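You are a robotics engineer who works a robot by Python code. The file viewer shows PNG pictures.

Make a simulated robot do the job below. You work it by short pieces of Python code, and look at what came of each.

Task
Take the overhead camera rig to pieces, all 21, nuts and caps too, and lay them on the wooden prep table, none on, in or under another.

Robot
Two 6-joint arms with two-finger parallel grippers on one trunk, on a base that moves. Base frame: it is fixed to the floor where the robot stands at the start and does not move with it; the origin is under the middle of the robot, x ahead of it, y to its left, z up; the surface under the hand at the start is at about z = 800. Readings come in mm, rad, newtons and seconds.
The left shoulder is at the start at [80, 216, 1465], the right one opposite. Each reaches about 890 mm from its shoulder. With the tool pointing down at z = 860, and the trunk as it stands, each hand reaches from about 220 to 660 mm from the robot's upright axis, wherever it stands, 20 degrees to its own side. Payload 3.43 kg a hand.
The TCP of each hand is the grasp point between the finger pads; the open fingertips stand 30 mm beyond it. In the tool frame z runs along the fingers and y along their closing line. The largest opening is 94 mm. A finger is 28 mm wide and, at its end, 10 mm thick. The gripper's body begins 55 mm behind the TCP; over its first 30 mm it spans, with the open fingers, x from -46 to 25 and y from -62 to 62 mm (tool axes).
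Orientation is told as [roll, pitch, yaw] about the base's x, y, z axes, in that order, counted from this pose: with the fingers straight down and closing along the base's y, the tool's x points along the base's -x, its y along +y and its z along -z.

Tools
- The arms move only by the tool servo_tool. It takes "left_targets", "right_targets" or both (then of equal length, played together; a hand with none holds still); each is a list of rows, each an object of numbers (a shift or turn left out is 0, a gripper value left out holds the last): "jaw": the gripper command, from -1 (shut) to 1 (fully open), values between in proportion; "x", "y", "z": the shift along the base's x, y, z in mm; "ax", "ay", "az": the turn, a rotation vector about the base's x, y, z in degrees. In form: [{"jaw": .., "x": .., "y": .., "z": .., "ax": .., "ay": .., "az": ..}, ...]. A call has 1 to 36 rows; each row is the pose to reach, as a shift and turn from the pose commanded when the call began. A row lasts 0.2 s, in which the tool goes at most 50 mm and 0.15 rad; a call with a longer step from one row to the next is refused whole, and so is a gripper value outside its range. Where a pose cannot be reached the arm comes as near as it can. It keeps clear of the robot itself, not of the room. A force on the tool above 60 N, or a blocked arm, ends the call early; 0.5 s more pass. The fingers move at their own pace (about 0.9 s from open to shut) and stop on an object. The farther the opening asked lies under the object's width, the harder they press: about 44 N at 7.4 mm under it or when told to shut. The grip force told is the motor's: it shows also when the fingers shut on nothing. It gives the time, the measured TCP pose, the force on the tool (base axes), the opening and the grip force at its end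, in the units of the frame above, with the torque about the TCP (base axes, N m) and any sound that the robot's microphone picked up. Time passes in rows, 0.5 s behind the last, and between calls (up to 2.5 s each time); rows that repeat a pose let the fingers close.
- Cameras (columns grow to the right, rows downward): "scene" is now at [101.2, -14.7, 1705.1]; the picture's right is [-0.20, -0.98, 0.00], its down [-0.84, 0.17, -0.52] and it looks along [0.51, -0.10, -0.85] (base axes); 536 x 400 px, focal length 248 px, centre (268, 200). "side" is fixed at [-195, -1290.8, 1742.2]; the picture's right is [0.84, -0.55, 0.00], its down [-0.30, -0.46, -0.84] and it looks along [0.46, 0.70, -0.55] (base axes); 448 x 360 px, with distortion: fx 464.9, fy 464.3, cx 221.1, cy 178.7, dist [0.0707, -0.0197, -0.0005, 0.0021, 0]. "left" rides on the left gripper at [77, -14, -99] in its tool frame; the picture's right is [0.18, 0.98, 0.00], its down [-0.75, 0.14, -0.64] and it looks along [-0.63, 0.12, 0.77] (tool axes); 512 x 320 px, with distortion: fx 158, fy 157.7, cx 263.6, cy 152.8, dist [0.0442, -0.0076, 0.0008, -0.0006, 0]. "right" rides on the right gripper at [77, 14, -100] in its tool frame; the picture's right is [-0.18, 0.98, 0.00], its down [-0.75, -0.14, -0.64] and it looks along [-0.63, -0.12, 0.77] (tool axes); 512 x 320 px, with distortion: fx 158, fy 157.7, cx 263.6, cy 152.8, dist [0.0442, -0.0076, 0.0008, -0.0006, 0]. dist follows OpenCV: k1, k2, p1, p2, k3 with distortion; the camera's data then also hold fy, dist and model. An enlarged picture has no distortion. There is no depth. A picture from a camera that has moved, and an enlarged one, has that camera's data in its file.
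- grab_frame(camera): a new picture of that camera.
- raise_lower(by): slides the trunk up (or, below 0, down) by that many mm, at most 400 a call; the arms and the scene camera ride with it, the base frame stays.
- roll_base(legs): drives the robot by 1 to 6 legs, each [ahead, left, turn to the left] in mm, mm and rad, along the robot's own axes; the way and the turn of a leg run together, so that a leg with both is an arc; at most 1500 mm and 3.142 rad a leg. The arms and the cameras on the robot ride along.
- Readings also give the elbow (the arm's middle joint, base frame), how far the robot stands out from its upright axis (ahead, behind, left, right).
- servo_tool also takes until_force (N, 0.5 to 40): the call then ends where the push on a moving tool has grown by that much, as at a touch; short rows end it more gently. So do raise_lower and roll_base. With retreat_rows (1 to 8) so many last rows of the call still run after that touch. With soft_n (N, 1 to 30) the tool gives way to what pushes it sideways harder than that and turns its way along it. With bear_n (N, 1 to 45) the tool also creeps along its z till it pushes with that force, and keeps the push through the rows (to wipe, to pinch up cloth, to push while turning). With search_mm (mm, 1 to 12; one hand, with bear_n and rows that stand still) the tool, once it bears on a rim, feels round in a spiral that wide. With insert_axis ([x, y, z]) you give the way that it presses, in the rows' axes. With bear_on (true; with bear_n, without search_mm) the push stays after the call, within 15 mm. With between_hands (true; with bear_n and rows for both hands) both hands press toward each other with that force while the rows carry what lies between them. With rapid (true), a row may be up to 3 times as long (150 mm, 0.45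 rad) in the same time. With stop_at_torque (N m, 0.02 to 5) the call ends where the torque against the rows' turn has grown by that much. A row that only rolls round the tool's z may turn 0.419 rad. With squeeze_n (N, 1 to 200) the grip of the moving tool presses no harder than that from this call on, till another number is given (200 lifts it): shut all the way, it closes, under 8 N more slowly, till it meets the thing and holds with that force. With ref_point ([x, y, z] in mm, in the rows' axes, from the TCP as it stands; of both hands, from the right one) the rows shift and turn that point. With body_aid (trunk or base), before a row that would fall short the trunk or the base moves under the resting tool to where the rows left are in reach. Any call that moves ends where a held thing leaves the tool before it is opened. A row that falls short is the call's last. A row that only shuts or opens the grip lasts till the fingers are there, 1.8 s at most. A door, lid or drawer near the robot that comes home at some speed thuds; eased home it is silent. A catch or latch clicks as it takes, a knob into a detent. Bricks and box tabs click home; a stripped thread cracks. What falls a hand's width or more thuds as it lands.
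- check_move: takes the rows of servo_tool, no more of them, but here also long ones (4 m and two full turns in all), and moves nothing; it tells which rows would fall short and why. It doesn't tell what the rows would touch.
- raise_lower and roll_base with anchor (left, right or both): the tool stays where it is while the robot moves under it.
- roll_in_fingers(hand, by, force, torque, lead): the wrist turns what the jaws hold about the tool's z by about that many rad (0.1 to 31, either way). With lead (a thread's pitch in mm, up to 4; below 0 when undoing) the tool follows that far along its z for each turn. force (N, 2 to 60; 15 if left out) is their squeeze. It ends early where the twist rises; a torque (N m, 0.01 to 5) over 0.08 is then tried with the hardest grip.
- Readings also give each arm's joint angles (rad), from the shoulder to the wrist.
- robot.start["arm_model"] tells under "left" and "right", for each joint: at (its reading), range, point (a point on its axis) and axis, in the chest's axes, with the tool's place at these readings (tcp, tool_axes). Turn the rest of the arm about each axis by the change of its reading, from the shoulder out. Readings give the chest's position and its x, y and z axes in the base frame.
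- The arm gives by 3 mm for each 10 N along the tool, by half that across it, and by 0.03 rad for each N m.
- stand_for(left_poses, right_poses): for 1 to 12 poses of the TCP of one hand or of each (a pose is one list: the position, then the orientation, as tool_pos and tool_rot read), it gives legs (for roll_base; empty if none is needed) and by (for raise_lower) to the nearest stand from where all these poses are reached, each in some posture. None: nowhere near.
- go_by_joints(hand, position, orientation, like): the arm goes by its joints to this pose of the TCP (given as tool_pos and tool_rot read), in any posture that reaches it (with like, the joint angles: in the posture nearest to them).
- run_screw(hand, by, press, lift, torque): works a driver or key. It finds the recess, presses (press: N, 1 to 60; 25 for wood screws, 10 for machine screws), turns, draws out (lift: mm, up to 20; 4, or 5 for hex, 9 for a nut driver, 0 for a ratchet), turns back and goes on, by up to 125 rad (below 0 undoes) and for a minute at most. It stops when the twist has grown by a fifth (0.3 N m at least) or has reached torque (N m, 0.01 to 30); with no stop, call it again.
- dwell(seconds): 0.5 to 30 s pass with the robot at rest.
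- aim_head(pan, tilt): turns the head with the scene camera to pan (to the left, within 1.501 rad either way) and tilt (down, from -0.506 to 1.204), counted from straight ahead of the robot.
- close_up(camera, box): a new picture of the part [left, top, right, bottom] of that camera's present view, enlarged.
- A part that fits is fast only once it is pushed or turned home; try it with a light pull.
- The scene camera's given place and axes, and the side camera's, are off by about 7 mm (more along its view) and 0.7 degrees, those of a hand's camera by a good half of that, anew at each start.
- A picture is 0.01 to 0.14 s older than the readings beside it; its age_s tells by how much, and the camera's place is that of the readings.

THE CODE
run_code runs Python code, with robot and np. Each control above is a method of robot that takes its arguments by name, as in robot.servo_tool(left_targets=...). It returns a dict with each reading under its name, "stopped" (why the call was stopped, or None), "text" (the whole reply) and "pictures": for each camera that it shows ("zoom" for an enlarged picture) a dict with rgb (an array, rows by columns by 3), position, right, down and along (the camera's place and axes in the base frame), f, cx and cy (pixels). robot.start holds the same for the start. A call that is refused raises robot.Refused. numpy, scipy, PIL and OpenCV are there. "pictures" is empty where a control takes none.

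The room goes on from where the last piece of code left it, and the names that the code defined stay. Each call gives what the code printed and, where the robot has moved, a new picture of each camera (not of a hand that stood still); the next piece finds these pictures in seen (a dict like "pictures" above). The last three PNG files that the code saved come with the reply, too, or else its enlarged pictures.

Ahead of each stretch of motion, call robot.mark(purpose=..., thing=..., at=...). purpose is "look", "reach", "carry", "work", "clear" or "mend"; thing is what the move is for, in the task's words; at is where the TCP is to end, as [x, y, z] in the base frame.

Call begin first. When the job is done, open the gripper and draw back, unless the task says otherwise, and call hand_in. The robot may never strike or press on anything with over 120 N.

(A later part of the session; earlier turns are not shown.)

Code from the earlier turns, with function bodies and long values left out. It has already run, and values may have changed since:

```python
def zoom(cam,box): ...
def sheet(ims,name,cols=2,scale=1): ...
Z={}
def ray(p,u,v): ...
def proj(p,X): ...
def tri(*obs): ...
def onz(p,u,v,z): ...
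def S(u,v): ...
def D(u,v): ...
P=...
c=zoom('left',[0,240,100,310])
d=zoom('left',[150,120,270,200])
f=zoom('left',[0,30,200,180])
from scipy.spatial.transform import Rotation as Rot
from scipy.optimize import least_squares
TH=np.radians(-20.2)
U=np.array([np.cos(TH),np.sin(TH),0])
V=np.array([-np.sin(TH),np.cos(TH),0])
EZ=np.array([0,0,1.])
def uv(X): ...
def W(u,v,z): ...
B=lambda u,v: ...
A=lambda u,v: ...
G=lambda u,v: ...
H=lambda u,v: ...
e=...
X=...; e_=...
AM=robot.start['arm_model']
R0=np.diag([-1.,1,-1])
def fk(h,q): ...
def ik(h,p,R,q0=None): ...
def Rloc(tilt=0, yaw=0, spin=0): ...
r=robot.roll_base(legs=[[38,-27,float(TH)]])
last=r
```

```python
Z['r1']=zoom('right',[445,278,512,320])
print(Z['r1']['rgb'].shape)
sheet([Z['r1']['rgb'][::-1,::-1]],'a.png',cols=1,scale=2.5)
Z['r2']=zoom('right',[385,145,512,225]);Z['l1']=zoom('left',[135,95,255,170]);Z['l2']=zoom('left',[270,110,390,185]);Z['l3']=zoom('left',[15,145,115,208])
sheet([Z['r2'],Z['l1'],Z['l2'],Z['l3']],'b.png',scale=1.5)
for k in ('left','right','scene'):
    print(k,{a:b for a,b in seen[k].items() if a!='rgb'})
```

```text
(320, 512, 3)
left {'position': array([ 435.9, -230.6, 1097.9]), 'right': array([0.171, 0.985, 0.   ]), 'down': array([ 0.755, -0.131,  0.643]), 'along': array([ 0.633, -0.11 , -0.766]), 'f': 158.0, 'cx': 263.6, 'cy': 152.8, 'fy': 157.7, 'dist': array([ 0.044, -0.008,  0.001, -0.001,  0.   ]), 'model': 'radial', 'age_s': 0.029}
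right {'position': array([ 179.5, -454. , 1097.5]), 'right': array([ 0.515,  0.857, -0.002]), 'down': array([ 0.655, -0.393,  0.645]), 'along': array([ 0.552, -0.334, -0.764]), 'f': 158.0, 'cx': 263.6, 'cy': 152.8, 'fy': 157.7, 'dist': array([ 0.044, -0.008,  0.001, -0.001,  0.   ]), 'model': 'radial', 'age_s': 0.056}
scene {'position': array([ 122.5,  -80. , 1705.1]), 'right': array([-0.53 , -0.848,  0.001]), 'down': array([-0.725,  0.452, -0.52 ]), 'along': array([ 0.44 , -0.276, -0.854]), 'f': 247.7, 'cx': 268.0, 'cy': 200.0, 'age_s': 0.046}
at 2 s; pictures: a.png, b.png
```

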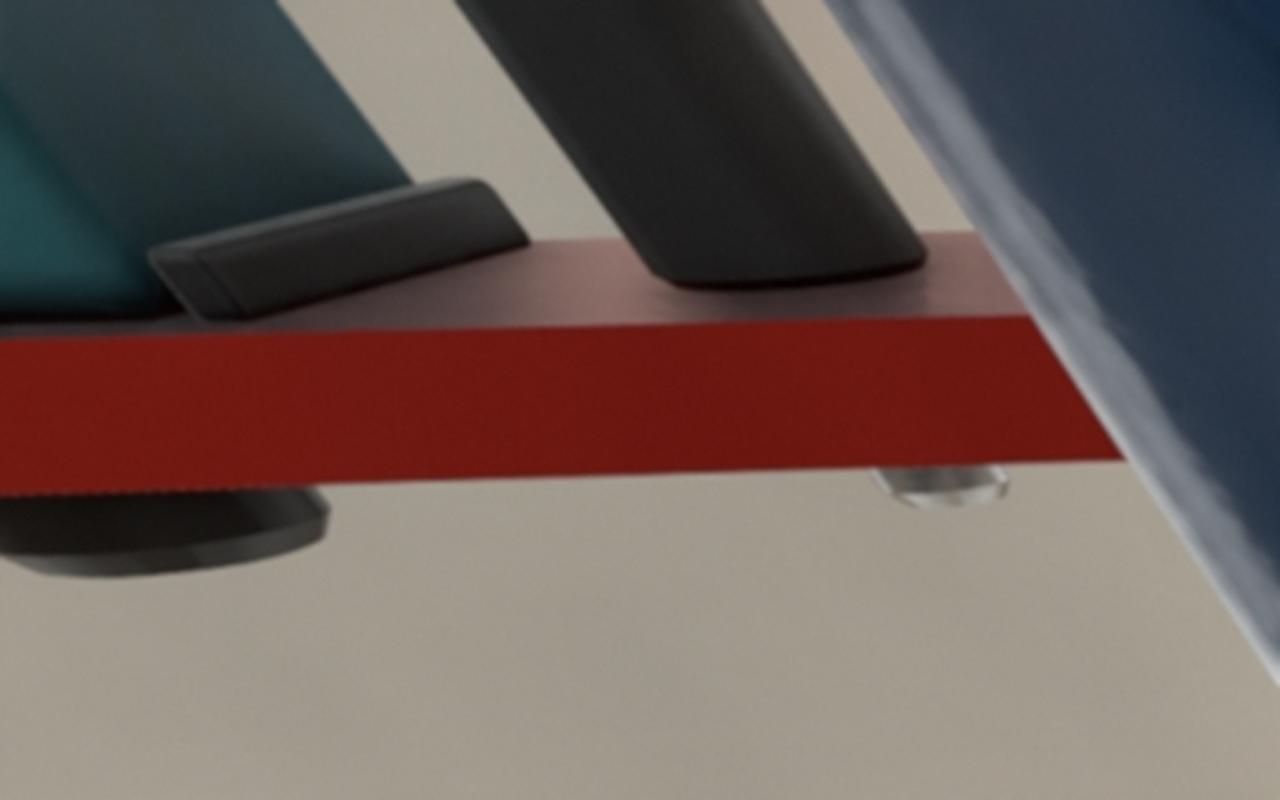

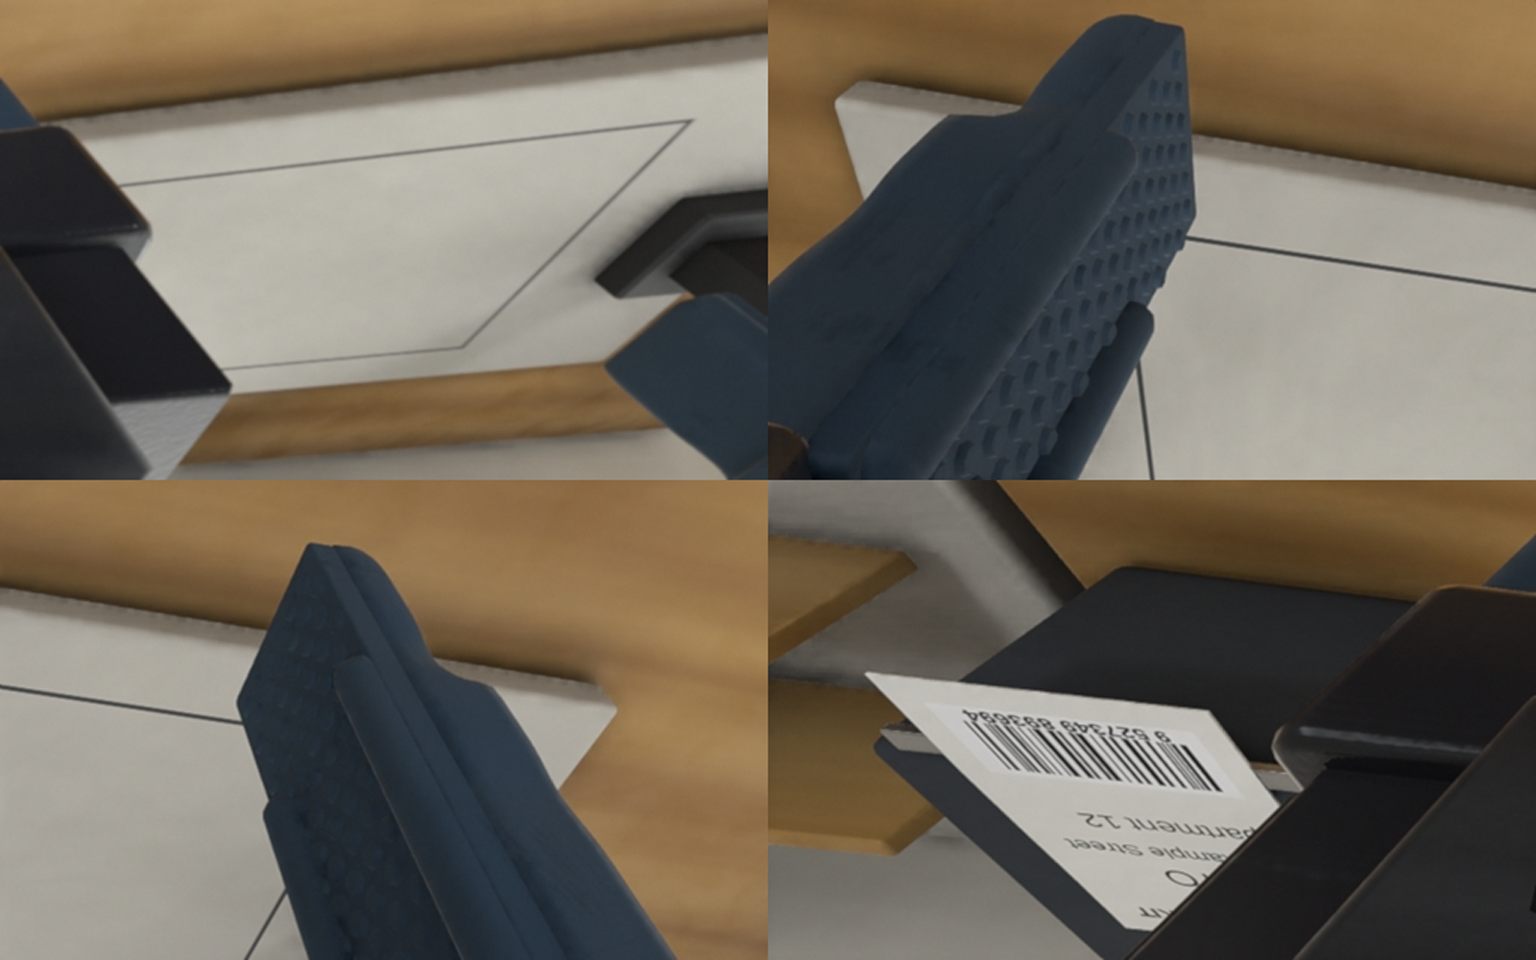

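```python
from scipy.interpolate import PchipInterpolator
RT=Rot.from_euler('z',TH).as_matrix()
def Rw(tilt=0,yaw=0,spin=0): return RT@Rloc(tilt,yaw,spin)
def pose(h,r=None):
    r=r or last
    return np.array(r[h+'_tool_pos'],float),Rot.from_euler('xyz',r[h+'_tool_rot']).as_matrix()@R0
def jaw(w): return float(np.clip(w/47-1,-1,1))
def path(h,wps,vmax=42,wmax=0.13,start=None,n=None):
    """wps: (pos,R,width or None); smooth path; returns list of (pos,R,width)"""
    p0,Ra=start or pose(h)
    Ps=np.array([p0]+[w[0] for w in wps]); Rs=[Ra]+[w[1] for w in wps]
    Rv=np.array([Rot.from_matrix(R@Ra.T).as_rotvec() for R in Rs])
    d=[max(np.linalg.norm(Ps[i+1]-Ps[i])/vmax,Rot.from_matrix(Rs[i+1]@Rs[i].T).magnitude()/wmax,0.3) for i in range(len(wps))]
    s=np.r_[0,np.cumsum(d)]
    fp=PchipInterpolator(s,Ps@RT);fr=PchipInterpolator(s,Rv@RT)
    ss=np.linspace(0,s[-1],400); pp=fp(ss); rr=Rot.from_rotvec(fr(ss))
    c=np.r_[0,np.cumsum(np.maximum(np.maximum(np.linalg.norm(np.diff(pp,axis=0),axis=1)/vmax,(rr[1:]*rr[:-1].inv()).magnitude()/wmax),1e-6))]
    L=c[-1]
    if n is None: n=int(np.ceil(L+1.0))
    wgt=np.ones(n)
    if n>=2: wgt[0]=0.6; wgt[-1]=0.45
    t=np.interp(np.cumsum(wgt)/wgt.sum()*L,c,ss)
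    out=[]
    for x in t:
        k=min(np.searchsorted(s,x-1e-6)-1,len(wps)-1)
        out.append((RT@fp(x),Rot.from_rotvec(RT@fr(x)).as_matrix()@Ra,wps[max(k,0)][2]))
    return out
def rows(h,pts):
    p0,Ra=pose(h);o=[]
    for p,R,w in pts:
        a=np.degrees(Rot.from_matrix(R@Ra.T).as_rotvec());d=p-p0
        x=dict(x=float(d[0]),y=float(d[1]),z=float(d[2]),ax=float(a[0]),ay=float(a[1]),az=float(a[2]))
        if w is not None: x['jaw']=jaw(w)
        o.append(x)
    return o
def show(r,hs=('left','right')):
    for h in hs:
        p,R=pose(h,r);Rl=RT.T@R@R0
        print(h,'uvz',uv(p),'rpy',Rot.from_matrix(Rl).as_euler('xyz',degrees=True).round(1),'F',(RT.T@r[h+'_wrist_force']).round(1),'T',(RT.T@r[h+'_wrist_torque']).round(2),'w',r[h+'_gripper_width'],'g',r[h+'_grip_force'])
    ex=[l for l in r['text'].split('\n') if not l.startswith(('left_','right_','trunk travel','robot x','stands','chest','head pan'))]
    print('   ',ex,'stopped:',r['stopped'],'chest z',r['chest position'][2])
def servo(L=None,R=None,quiet=False,**kw):
    global last
    if L and R:
        n=max(len(L),len(R)); L=L+[L[-1]]*(n-len(L)); R=R+[R[-1]]*(n-len(R))
    a={}
    if L:a['left_targets']=L
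    if R:a['right_targets']=R
    last=robot.servo_tool(**a,**kw)
    if not quiet or last['stopped']: show(last,[h for h,x in (('left',L),('right',R)) if x])
    return last
def go(left=None,right=None,vmax=42,wmax=0.13,check=False,**kw):
    L=rows('left',path('left',left,vmax,wmax)) if left else None
    R=rows('right',path('right',right,vmax,wmax)) if right else None
    if L and R:
        n=max(len(L),len(R)); L=rows('left',path('left',left,vmax,wmax,n=n)); R=rows('right',path('right',right,vmax,wmax,n=n))
    if check:
        a={}
        if L:a['left_targets']=L
        if R:a['right_targets']=R
        t=robot.check_move(**a)['text']; print(len(L or R),'rows:',t); return t
    return servo(L,R,**kw)
wl=[(W(620,100,1040),Rw(58),46)]; wr=[(W(620,-140,1040),Rw(58),46)]
go(wl,wr,check=True)
```

```text
9 rows: every row is in reach
at 2 s; pictures: scene, side
```

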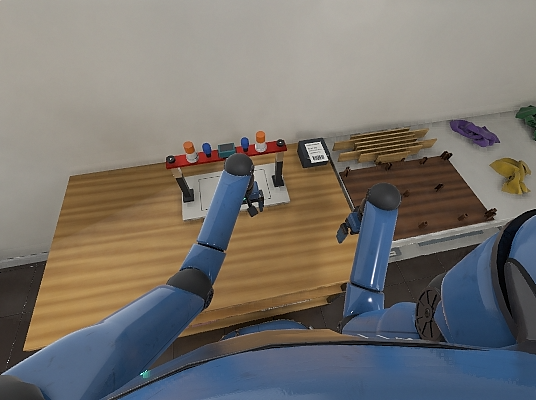

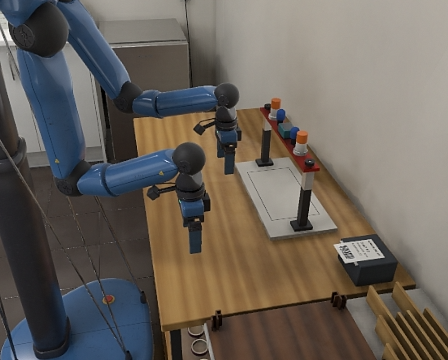

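```python
Z['t1']=zoom('scene',[160,135,220,180]);Z['t2']=zoom('scene',[235,125,295,170]);Z['t3']=zoom('scene',[170,165,250,225]);Z['t4']=zoom('scene',[255,145,345,212])
robot.mark(purpose='reach',thing='lamp caps',at=W(620,100,1040).tolist())
go(wl,wr)
sheet([seen['left']['rgb'][::-1,::-1] if False else last['pictures']['left']['rgb'][::-1,::-1],last['pictures']['right']['rgb'][::-1,::-1]],'a.png',cols=1,scale=2.5) if last['pictures'] else None
```

```text
left uvz [ 620.7  100.7 1040.8] rpy [ -0.  -58.    0.1] F [-0.2 -0.1 -0.5] T [-0.01  0.02  0.03] w 45.6 g 0.0
right uvz [ 621. -141. 1040.] rpy [  0.2 -58.2  -0. ] F [ 0.5 -0.1 -0.1] T [-0.04  0.01  0.  ] w 45.8 g 0.1
    ['t: 4.1', "left joints allow a turn about the tool's z of: [3.316, -2.618]", "right joints allow a turn about the tool's z of: [2.618, -3.316]"] stopped: None chest z 1465.1
at 4 s; pictures: scene, right, left, side, 032_zoom.png, 033_zoom.png, 034_zoom.png
```

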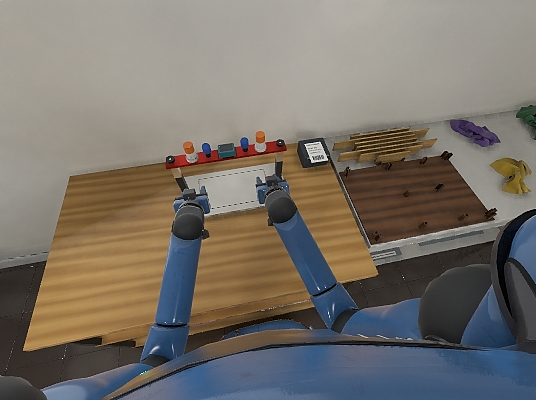

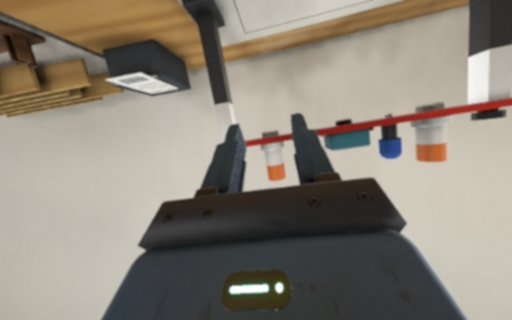

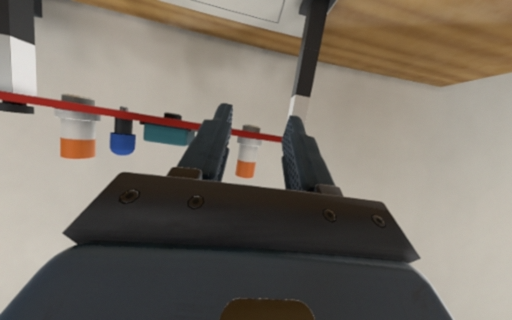

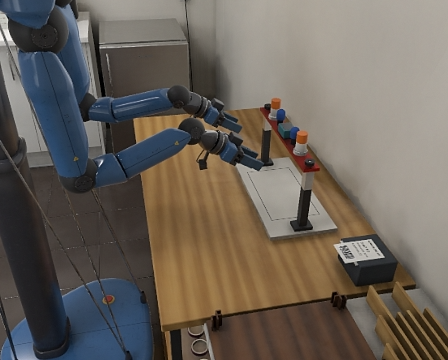

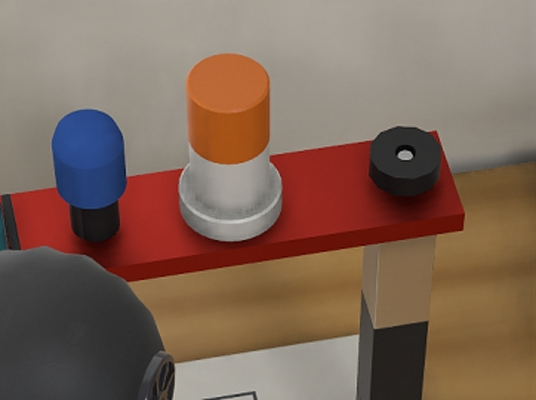

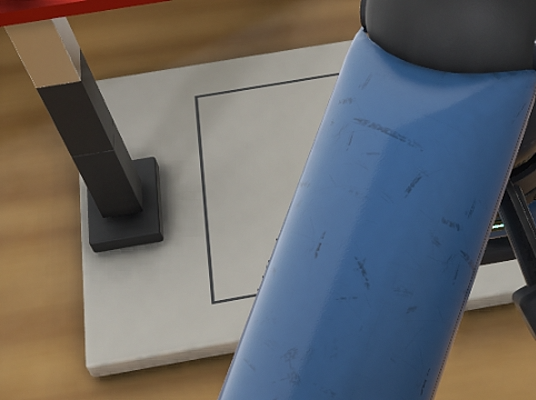

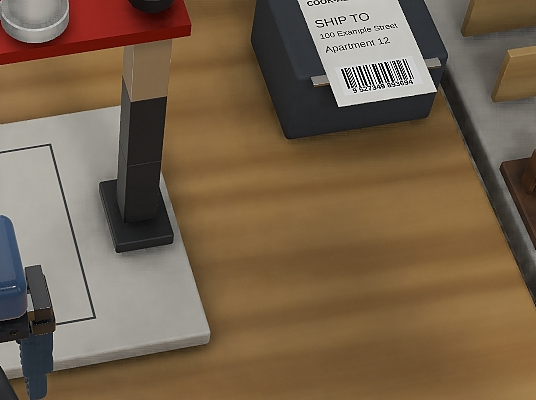

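```python
def flip(p):
    q=dict(p);h,w=p['rgb'].shape[:2]
    q['rgb']=p['rgb'][::-1,::-1].copy();q['right']=-p['right'];q['down']=-p['down'];q['cx']=w-p['cx'];q['cy']=h-p['cy'];q['flip']=True
    return q
def hz(cam,box):
    q=flip(zoom(cam,box));q['cam']=cam;return q
Z['la']=hz('left',[205,120,301,180]);Z['lb']=hz('left',[104,100,200,160]);Z['lc2']=hz('left',[0,88,120,163]);Z['ld2']=hz('left',[220,0,380,100])
sheet([Z['la'],Z['lb'],Z['lc2'],Z['ld2']],'a.png',scale=1.6)
Z['ra']=hz('right',[225,124,321,184]);Z['rb']=hz('right',[315,105,411,165]);Z['rc']=hz('right',[392,90,512,165]);Z['rd']=hz('right',[140,0,316,110])
sheet([Z['ra'],Z['rb'],Z['rc'],Z['rd']],'b.png',scale=1.6)
```

```text
at 4 s; pictures: a.png, b.png
```

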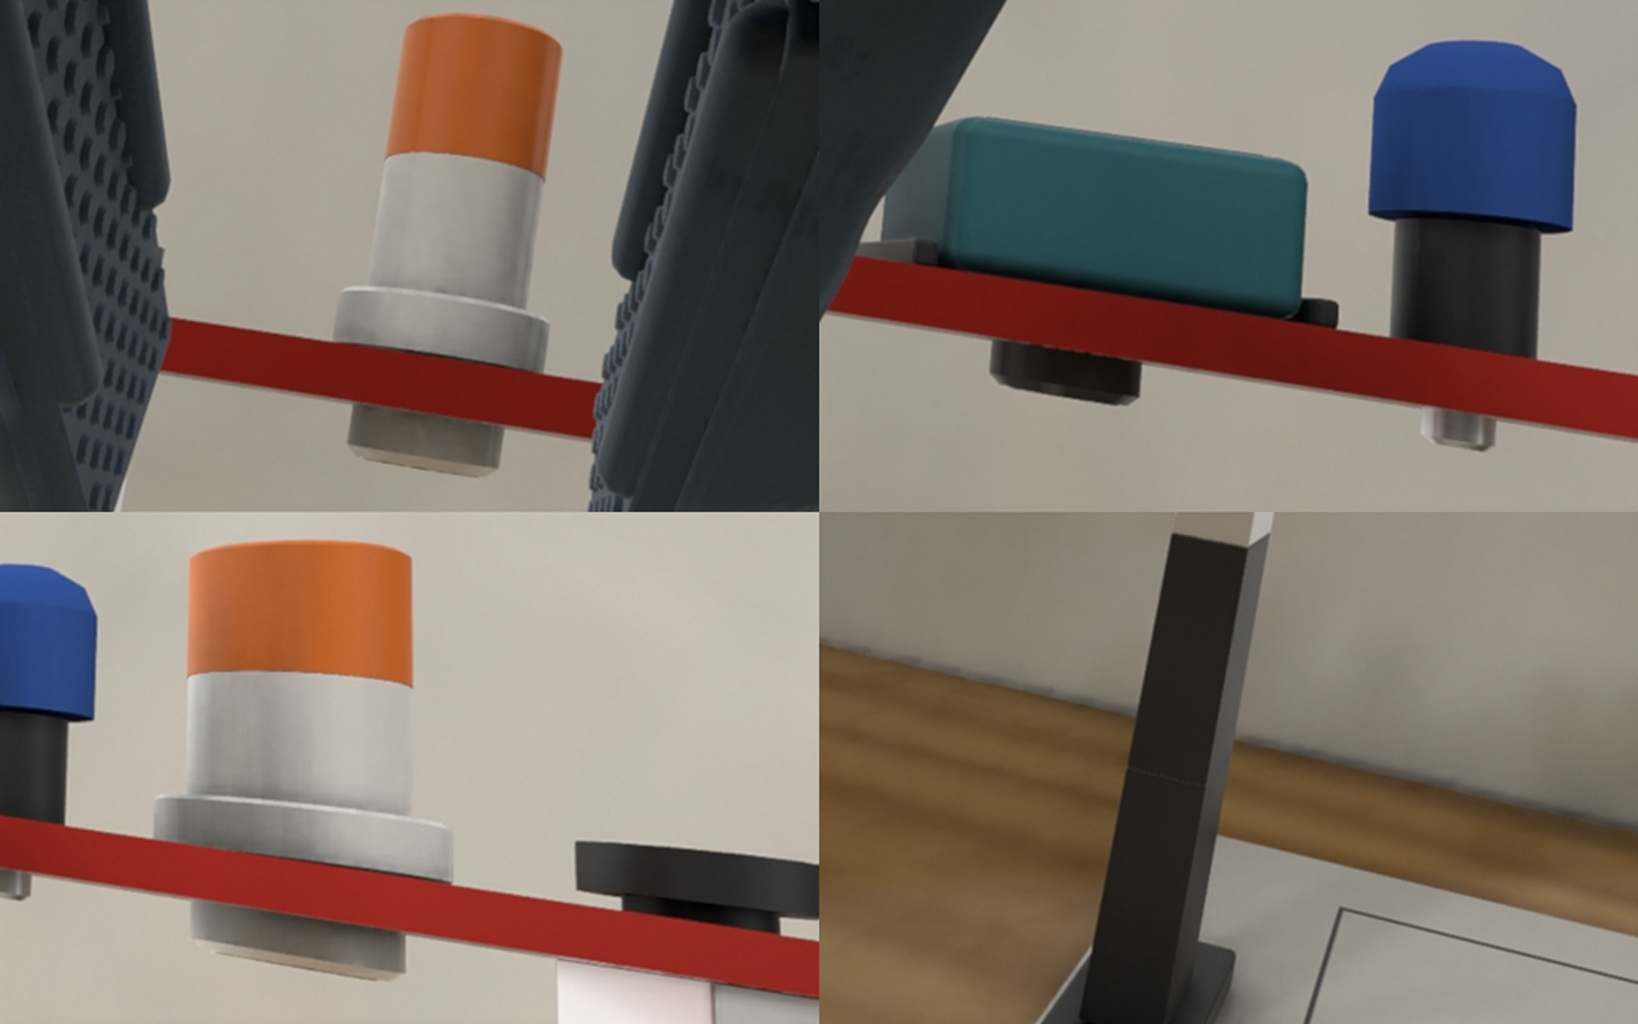

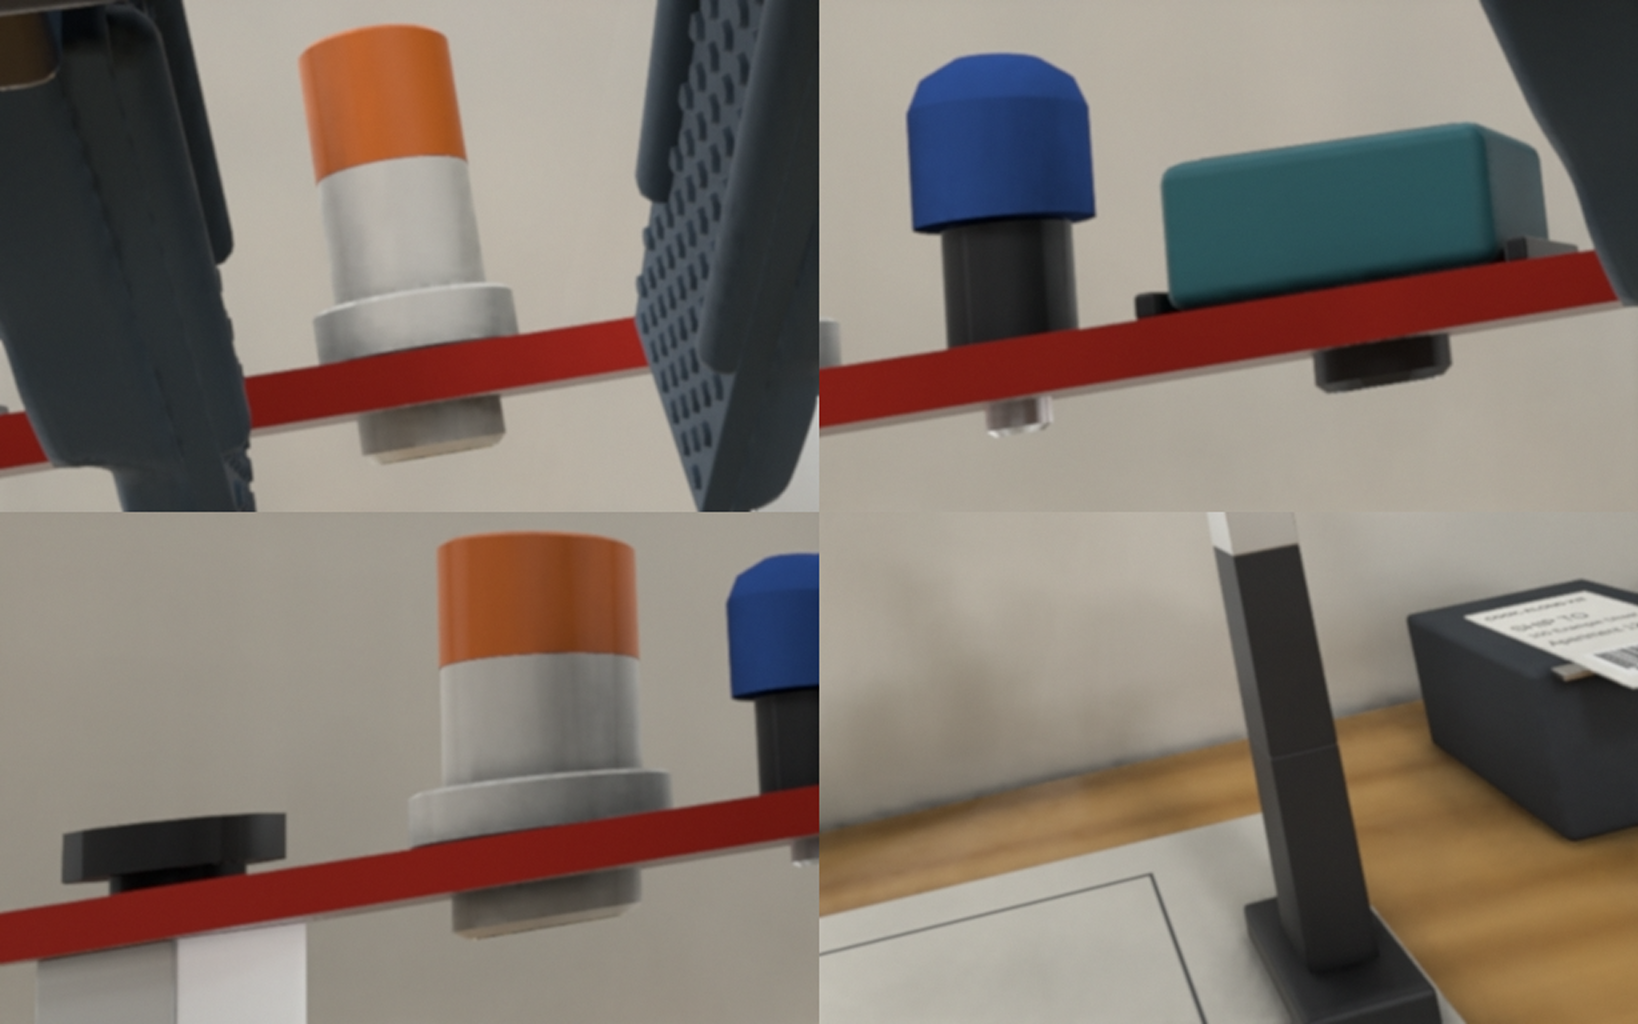

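```python
def T4(keys,sc,w=512,h=320):
    def fn(u,v):
        u/=sc;v/=sc; return (Z[keys[int(u//w)+2*int(v//h)]],u%w,v%h)
    return fn
for k in Z:
    if 'cam' not in Z[k]:
        Z[k]['cam']={'s':'scene','t':'scene','h':'scene','a':'scene','d':'side','g':'side','b':'side','l':'left','r':'right'}[k[0]]
LA=T4(['la','lb','lc2','ld2'],1.6);RA=T4(['ra','rb','rc','rd'],1.6);M0=T4(['lc','ld','re','lf'],1.5);M1=T4(['r2','l1','l2','l3'],1.5)
Z.pop('re',None)
```

```text
Traceback (most recent call last):
  File "code12", line 7, in <module>
    Z[k]['cam']={'s':'scene','t':'scene','h':'scene','a':'scene','d':'side','g':'side','b':'side','l':'left','r':'right'}[k[0]]
    ~~~~^^^^^^^
TypeError: list indices must be integers or slices, not str
at 4 s; pictures: none, as the robot has not moved
```

```python
Z.pop('re',None)
for k in Z:
    if 'cam' not in Z[k]:
        Z[k]['cam']={'s':'scene','t':'scene','h':'scene','a':'scene','d':'side','g':'side','b':'side','l':'left','r':'right'}[k[0]]
OBS={k:list(v) for k,v in P.items() if not k.startswith(('foot','plate','postR_j0'))}
def add(k,*o): OBS.setdefault(k,[]).extend(o)
add('lineFR',M0(833,614),(Z['t4'],95,318));add('lineBR',M0(911,842),RA(1152,874),(Z['t4'],50,144));add('lineFL',M0(1115,168),M1(692,120),(Z['t3'],212,303));add('lineBL',M1(463,347),LA(1341,908),(Z['t3'],195,96))
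add('postL_j2_FR',LA(1248,546));add('postL_j2_FL',LA(1171,533),S(118,505),D(157,436));add('postL_j2_BR',LA(1271,533),S(213,459),D(261,462))
add('postR_j2_FL',RA(1234,556),(Z['t2'],371,328));add('postR_j2_FR',RA(1299,544),(Z['t2'],428,321));add('postR_j1_FR',RA(1338,745))
add('postL_j1_FR',LA(1204,786),D(1115,975))
add('beamFR_top',(Z['t2'],465,212));add('nutR',(Z['t2'],405,151));add('capR',(Z['t2'],229,83))
add('labTL',RA(1465,617),(Z['s5'],266/1.5,165/1.5),(Z['d5'],1194/1.5-536,119/1.5))
add('labTR',RA(1584,592),(Z['s5'],500/1.5,191/1.5),(Z['d5'],1304/1.5-536,268/1.5))
add('labBR',M1(865,672),(Z['s5'],543/1.5,467/1.5),(Z['d5'],974/1.5-536,321/1.5))
add('labBL',M1(1211,711),(Z['s5'],296/1.5,436/1.5),(Z['d5'],878/1.5-536,165/1.5))
def corr(p,c):
    Rc=np.array([p['right'],p['down'],p['along']]).T
    Rm=Rc*np.array([-1,-1,1]) if p.get('flip') else Rc
    dR=Rot.from_rotvec(Rm@c[3:]).as_matrix()
    q=dict(p);q['position']=p['position']+Rm@c[:3];q['right'],q['down'],q['along']=(dR@Rc).T
    return q
cams=['scene','side','left','right']
# fingertip pad corners: (picture obs, hand, TCP pose, y in tool)
FT=[]
pl1=(np.array([513.2,-243.6,999.9]),Rot.from_euler('xyz',[0,0,-0.356]).as_matrix()@R0)
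FT+=[(M1(1183,27),pl1,1,-47),(M1(1196,217),pl1,-1,-47),(M1(309,544),pl1,1,47),(M1(237,704),pl1,-1,47)]
pl2=pose('left');pr2=pose('right')
FT+=[(LA(171,318),pl2,-1,22.8),(RA(635,318),pr2,-1,22.9),(RA(700,512-1),pr2,1,22.9)]
def BA(useft=True):
    names=list(OBS); X0=np.array([tri(*OBS[k])[0] for k in names])
    def res(x):
        C={c:x[6*i:6*i+6] for i,c in enumerate(cams)};ft=x[24:27];X=x[27:].reshape(-1,3);o=[]
        for c in cams:
            s=1 if c in('scene','side') else .55
            o+=list(C[c][:3]/(np.array([4,4,7])*s))+list(C[c][3:]/(0.007*s))
        o+=[(ft[0]-11)/3,(ft[1]-30)/1,ft[2]/1]
        for k,Xk in zip(names,X):
            for p,u,v in OBS[k]:
                q=corr(p,C[p['cam']]);oo,d=ray(q,u,v);o+=list(np.cross(Xk-oo,d)/0.8)
        if useft:
          for (p,u,v),(pp,RR),sx,y in FT:
            q=corr(p,C[p['cam']]);oo,d=ray(q,u,v);o+=list(np.cross(pp+RR@[sx*ft[0],y+np.sign(y)*ft[2],ft[1]]-oo,d)/0.6)
        return np.array(o)
    s=least_squares(res,np.r_[np.zeros(24),11,30,0,X0.ravel()],x_scale=np.r_[np.tile([1,1,1,.001,.001,.001],4),np.ones(3+X0.size)],loss='soft_l1',f_scale=2)
    global CAL,PT
    CAL={c:s.x[6*i:6*i+6] for i,c in enumerate(cams)};PT=dict(zip(names,s.x[27:].reshape(-1,3)))
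    print('cost',s.cost,len(s.fun),'ft',s.x[24:27])
    for c in cams: print(c,CAL[c][:3],np.degrees(CAL[c][3:]))
    for k in names: print(k,uv(PT[k]),tri(*[(corr(p,CAL[p['cam']]),u,v) for p,u,v in OBS[k]])[1])
    print(s.fun[-21:].reshape(-1,3))
BA()
```

```text
Traceback (most recent call last):
  File "code13", line 7, in <module>
    add('lineFR',M0(833,614),(Z['t4'],95,318));add('lineBR',M0(911,842),RA(1152,874),(Z['t4'],50,144));add('lineFL',M0(1115,168),M1(692,120),(Z['t3'],212,303));add('lineBL',M1(463,347),LA(1341,908),(Z['t3'],195,96))
                 ^^
NameError: name 'M0' is not defined
at 4 s; pictures: none, as the robot has not moved
```

```python
LA=T4(['la','lb','lc2','ld2'],1.6);RA=T4(['ra','rb','rc','rd'],1.6);M0=T4(['lc','ld','re','lf'],1.5);M1=T4(['r2','l1','l2','l3'],1.5)
OBS={k:list(v) for k,v in P.items() if not k.startswith(('foot','plate','postR_j0'))}
add('lineFR',M0(833,614),(Z['t4'],95,318));add('lineBR',M0(911,842),RA(1152,874),(Z['t4'],50,144));add('lineFL',M0(1115,168),M1(692,120),(Z['t3'],212,303));add('lineBL',M1(463,347),LA(1341,908),(Z['t3'],195,96))
add('postL_j2_FR',LA(1248,546));add('postL_j2_FL',LA(1171,533),S(118,505),D(157,436));add('postL_j2_BR',LA(1271,533),S(213,459),D(261,462))
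add('postR_j2_FL',RA(1234,556),(Z['t2'],371,328));add('postR_j2_FR',RA(1299,544),(Z['t2'],428,321));add('postR_j1_FR',RA(1338,745))
add('postL_j1_FR',LA(1204,786),D(1115,975))
add('beamFR_top',(Z['t2'],465,212));add('nutR',(Z['t2'],405,151));add('capR',(Z['t2'],229,83))
add('labTL',RA(1465,617),(Z['s5'],266/1.5,165/1.5),(Z['d5'],1194/1.5-536,119/1.5))
add('labTR',RA(1584,592),(Z['s5'],500/1.5,191/1.5),(Z['d5'],1304/1.5-536,268/1.5))
add('labBR',M1(865,672),(Z['s5'],543/1.5,467/1.5),(Z['d5'],974/1.5-536,321/1.5))
add('labBL',M1(1211,711),(Z['s5'],296/1.5,436/1.5),(Z['d5'],878/1.5-536,165/1.5))
def corr(p,c):
    Rc=np.array([p['right'],p['down'],p['along']]).T
    Rm=Rc*np.array([-1,-1,1]) if p.get('flip') else Rc
    dR=Rot.from_rotvec(Rm@c[3:]).as_matrix()
    q=dict(p);q['position']=p['position']+Rm@c[:3];q['right'],q['down'],q['along']=(dR@Rc).T
    return q
cams=['scene','side','left','right']
FT=[]
pl1=(np.array([513.2,-243.6,999.9]),Rot.from_euler('xyz',[0,0,-0.356]).as_matrix()@R0)
FT+=[(M1(1183,27),pl1,1,-47),(M1(1196,217),pl1,-1,-47),(M1(309,544),pl1,1,47),(M1(237,704),pl1,-1,47)]
pl2=pose('left');pr2=pose('right')
FT+=[(LA(171,318),pl2,-1,22.8),(RA(635,318),pr2,-1,22.9)]
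def BA(useft=True):
    names=list(OBS); X0=np.array([tri(*OBS[k])[0] for k in names])
    def res(x):
        C={c:x[6*i:6*i+6] for i,c in enumerate(cams)};ft=x[24:27];X=x[27:].reshape(-1,3);o=[];cache={}
        def cq(p):
            if id(p) not in cache: cache[id(p)]=corr(p,C[p['cam']])
            return cache[id(p)]
        for c in cams:
            s=1 if c in('scene','side') else .55
            o+=list(C[c][:3]/(np.array([4,4,7])*s))+list(C[c][3:]/(0.007*s))
        o+=[(ft[0]-11)/3,(ft[1]-30)/1,ft[2]/1]
        for k,Xk in zip(names,X):
            for p,u,v in OBS[k]:
                oo,d=ray(cq(p),u,v);w=Xk-oo;o+=list((w-d*(w@d))/0.8)
        if useft:
          for (p,u,v),(pp,RR),sx,y in FT:
            oo,d=ray(cq(p),u,v);w=pp+RR@[sx*ft[0],y+np.sign(y)*ft[2],ft[1]]-oo;o+=list((w-d*(w@d))/0.6)
        return np.array(o)
    s=least_squares(res,np.r_[np.zeros(24),11,30,0,X0.ravel()],x_scale=np.r_[np.tile([1,1,1,.001,.001,.001],4),np.ones(3+X0.size)],loss='soft_l1',f_scale=2,max_nfev=25)
    global CAL,PT
    CAL={c:s.x[6*i:6*i+6] for i,c in enumerate(cams)};PT=dict(zip(names,s.x[27:].reshape(-1,3)))
    print('cost',s.cost,len(s.fun),'ft',s.x[24:27])
    for c in cams: print(c,CAL[c][:3],np.degrees(CAL[c][3:]))
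    for k in names: print(k,uv(PT[k]),tri(*[(corr(p,CAL[p['cam']]),u,v) for p,u,v in OBS[k]])[1])
    print(s.fun[-18:].reshape(-1,3))
BA()
```

```text
cost 220.2682627683858 279 ft [13.377 26.541 -0.652]
scene [-0.391 -4.651  0.019] [ 0.609  0.473 -0.027]
side [ 2.016 -2.885  9.409] [ 0.117  0.227 -0.637]
left [ 4.026  3.31  11.066] [-0.216  0.252 -0.043]
right [ 2.188 -0.906 -4.284] [ 0.017 -0.601 -0.03 ]
nutL [ 771.3  170.8 1060. ] [0.1, 0.1]
nutR [ 771.3 -217.2 1060.2] [0.3, 0.3, 0.4]
capL [ 771.    98.4 1111.1] [0.1, 0.1]
capR [ 770.7 -144.8 1111.5] [0.6, 0.1, 0.6]
beamFL_top [ 747.2  190.1 1044.6] [0.1, 0.1]
beamFR_top [ 747.2 -237.1 1045.1] [0.6, 0.4, 0.8]
beamFR_bot [ 747.4 -237.  1035.1] [0.0, 0.0]
beamBR_top [ 794.5 -236.9 1045.2] [0.2, 0.2]
postR_j2_FR [ 759.2 -229.   967.3] [0.3, 0.2, 0.9, 0.8]
postR_j1_FR [ 759.7 -228.8  899.1] [0.7, 0.1, 0.7]
postR_j2_FL [ 760.  -204.7  966.6] [0.6, 1.7, 1.3, 0.9]
postL_j2_FR [759.2 158.  967.9] [0.5, 0.2, 0.6]
scr_FR [ 755.5  -46.  1073. ] [0.3, 0.3]
scr_FL [ 756.    -0.7 1072.5] [0.3, 0.3]
scr_BL [ 787.3   -0.4 1072.7] [0.1, 0.1]
lineFL [691.6 121.6 820.5] [0.4, 0.6, 0.6, 0.1, 0.3]
lineBL [852.  121.4 820.6] [0.2, 0.3, 0.3, 0.6, 0.6]
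lineBR [ 852.  -168.8  820.8] [0.3, 0.2, 0.2, 0.8, 0.6]
lineFR [ 691.5 -169.1  820.4] [0.1, 0.2, 0.6, 0.6]
postL_j2_FL [759.  182.4 966.7] [0.6, 0.6, 0.4]
postL_j2_BR [782.7 157.5 967.1] [0.8, 1.4, 1.0]
postL_j1_FR [758.6 157.6 900.1] [0.4, 0.4]
labTL [ 912.7 -375.7  877.4] [0.4, 0.6, 0.3]
labTR [ 912.  -451.   877.7] [0.2, 0.1, 0.1]
labBR [ 797.9 -450.   876.2] [0.5, 0.4, 0.1]
labBL [ 798.9 -374.3  876. ] [0.5, 0.3, 0.3]
[[ 0.561  0.012  0.175]
 [ 0.572 -0.08   0.348]
 [-0.063 -0.918 -0.297]
 [ 0.043 -1.147 -0.2  ]
 [ 0.052 -0.316 -1.697]
 [37.479 57.078  0.499]]
at 4 s; pictures: none, as the robot has not moved
```

```python
FT[-1]=(RA(635,318),pr2,-1,-22.9)
BA(False)
BA(True)
Z['lf2']=hz('left',[200,90,320,165]);Z['rf2']=hz('right',[205,100,325,175])
sheet([Z['lf2'],Z['rf2']],'a.png',cols=1,scale=2.4)
```

```text
cost 21.55219525941241 261 ft [11. 30.  0.]
scene [ 1.734 -3.867  0.024] [0.591 0.467 0.05 ]
side [ 1.077 -1.289  8.052] [ 0.103  0.263 -0.543]
left [ 3.809  1.638 10.674] [-0.183  0.125 -0.036]
right [-3.227 -1.948 -3.038] [ 0.108 -0.413  0.046]
nutL [ 771.4  168.5 1058.8] [0.1, 0.1]
nutR [ 770.7 -219.6 1059. ] [0.1, 0.2, 0.2]
capL [ 771.    95.9 1110. ] [0.1, 0.1]
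capR [ 770.2 -147.2 1110.3] [0.4, 0.1, 0.5]
beamFL_top [ 747.2  187.9 1043.4] [0.0, 0.0]
beamFR_top [ 746.6 -239.5 1043.9] [0.4, 0.3, 0.6]
beamFR_bot [ 746.7 -239.5 1034.1] [0.0, 0.0]
beamBR_top [ 793.8 -239.5 1044. ] [0.2, 0.2]
postR_j2_FR [ 758.3 -231.6  966. ] [0.2, 0.1, 0.1, 0.3]
postR_j1_FR [ 758.7 -231.6  898.1] [0.3, 0.1, 0.3]
postR_j2_FL [ 759.2 -207.5  965.3] [0.3, 1.4, 0.7, 1.2]
postL_j2_FR [759.3 156.4 966.3] [0.2, 0.3, 0.3]
scr_FR [ 755.2  -48.5 1071.9] [0.3, 0.3]
scr_FL [ 755.7   -3.1 1071.4] [0.3, 0.3]
scr_BL [ 787.1   -2.9 1071.5] [0.1, 0.1]
lineFL [691.4 119.7 819. ] [0.6, 0.6, 0.4, 0.0, 0.6]
lineBL [852.1 119.6 818.9] [0.4, 0.4, 0.1, 0.3, 0.6]
lineBR [ 851.2 -171.5  819.8] [0.1, 0.2, 0.1, 0.3, 0.0]
lineFR [ 690.6 -171.3  819.5] [0.2, 0.1, 0.5, 0.6]
postL_j2_FL [759.1 180.8 965.2] [0.3, 0.1, 0.4]
postL_j2_BR [782.9 155.9 965.4] [0.2, 1.1, 0.9]
postL_j1_FR [759.  156.6 898.2] [0.3, 0.3]
labTL [ 911.9 -378.2  875.9] [0.3, 0.4, 0.2]
labTR [ 911.3 -453.3  876.1] [0.3, 0.3, 0.1]
labBR [ 796.7 -452.5  875.2] [0.4, 0.4, 0.0]
labBL [ 797.9 -376.8  874.9] [0.4, 0.2, 0.3]
[[ 0.446  0.037  0.222]
 [-0.405 -0.05  -0.197]
 [-0.038  0.013 -0.025]
 [ 0.331 -0.097  0.446]
 [-0.115  0.162 -0.19 ]
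 [-0.212 -0.067 -0.249]]
cost 25.113844544725012 279 ft [13.796 29.652  0.572]
scene [ 1.189 -3.866  0.183] [0.595 0.456 0.011]
side [ 1.473 -1.67   8.377] [ 0.1    0.244 -0.582]
left [ 4.216  1.916 10.695] [-0.172  0.182 -0.068]
right [-1.966 -2.218 -3.083] [ 0.082 -0.438  0.04 ]
nutL [ 771.2  169.4 1058.8] [0.1, 0.1]
nutR [ 770.9 -218.8 1059. ] [0.2, 0.2, 0.3]
capL [ 770.9   96.8 1109.9] [0.1, 0.1]
capR [ 770.4 -146.4 1110.3] [0.5, 0.1, 0.5]
beamFL_top [ 747.1  188.7 1043.4] [0.0, 0.0]
beamFR_top [ 746.8 -238.7 1043.9] [0.4, 0.3, 0.6]
beamFR_bot [ 746.9 -238.7 1034. ] [0.0, 0.0]
beamBR_top [ 794.  -238.6 1044. ] [0.2, 0.2]
postR_j2_FR [ 758.6 -230.7  966. ] [0.1, 0.1, 0.3, 0.4]
postR_j1_FR [ 759.  -230.6  898.1] [0.4, 0.1, 0.3]
postR_j2_FL [ 759.4 -206.5  965.2] [0.4, 1.4, 0.7, 1.1]
postL_j2_FR [759.2 157.1 966.4] [0.1, 0.3, 0.3]
scr_FR [ 755.3  -47.6 1071.9] [0.3, 0.3]
scr_FL [ 755.7   -2.3 1071.4] [0.3, 0.3]
scr_BL [ 787.1   -2.  1071.5] [0.1, 0.1]
lineFL [691.4 120.5 819. ] [0.6, 0.6, 0.4, 0.0, 0.5]
lineBL [852.  120.4 818.9] [0.3, 0.4, 0.1, 0.3, 0.6]
lineBR [ 851.4 -170.6  819.8] [0.1, 0.2, 0.0, 0.2, 0.1]
lineFR [ 690.9 -170.5  819.4] [0.2, 0.1, 0.5, 0.6]
postL_j2_FL [759.  181.5 965.2] [0.3, 0.1, 0.4]
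postL_j2_BR [782.8 156.6 965.5] [0.3, 1.1, 1.0]
postL_j1_FR [758.8 157.2 898.3] [0.3, 0.3]
labTL [ 912.3 -377.3  875.9] [0.3, 0.4, 0.2]
labTR [ 911.7 -452.4  876.1] [0.2, 0.3, 0.1]
labBR [ 797.2 -451.7  875.1] [0.4, 0.4, 0.0]
labBL [ 798.3 -375.9  874.9] [0.4, 0.2, 0.3]
[[ 0.181 -0.195  0.147]
 [ 0.553 -0.354  0.484]
 [-0.192 -0.333 -0.208]
 [ 0.254 -0.74   0.056]
 [ 0.209  0.966 -1.588]
 [ 0.309  0.468 -0.039]]
at 4 s; pictures: a.png
```

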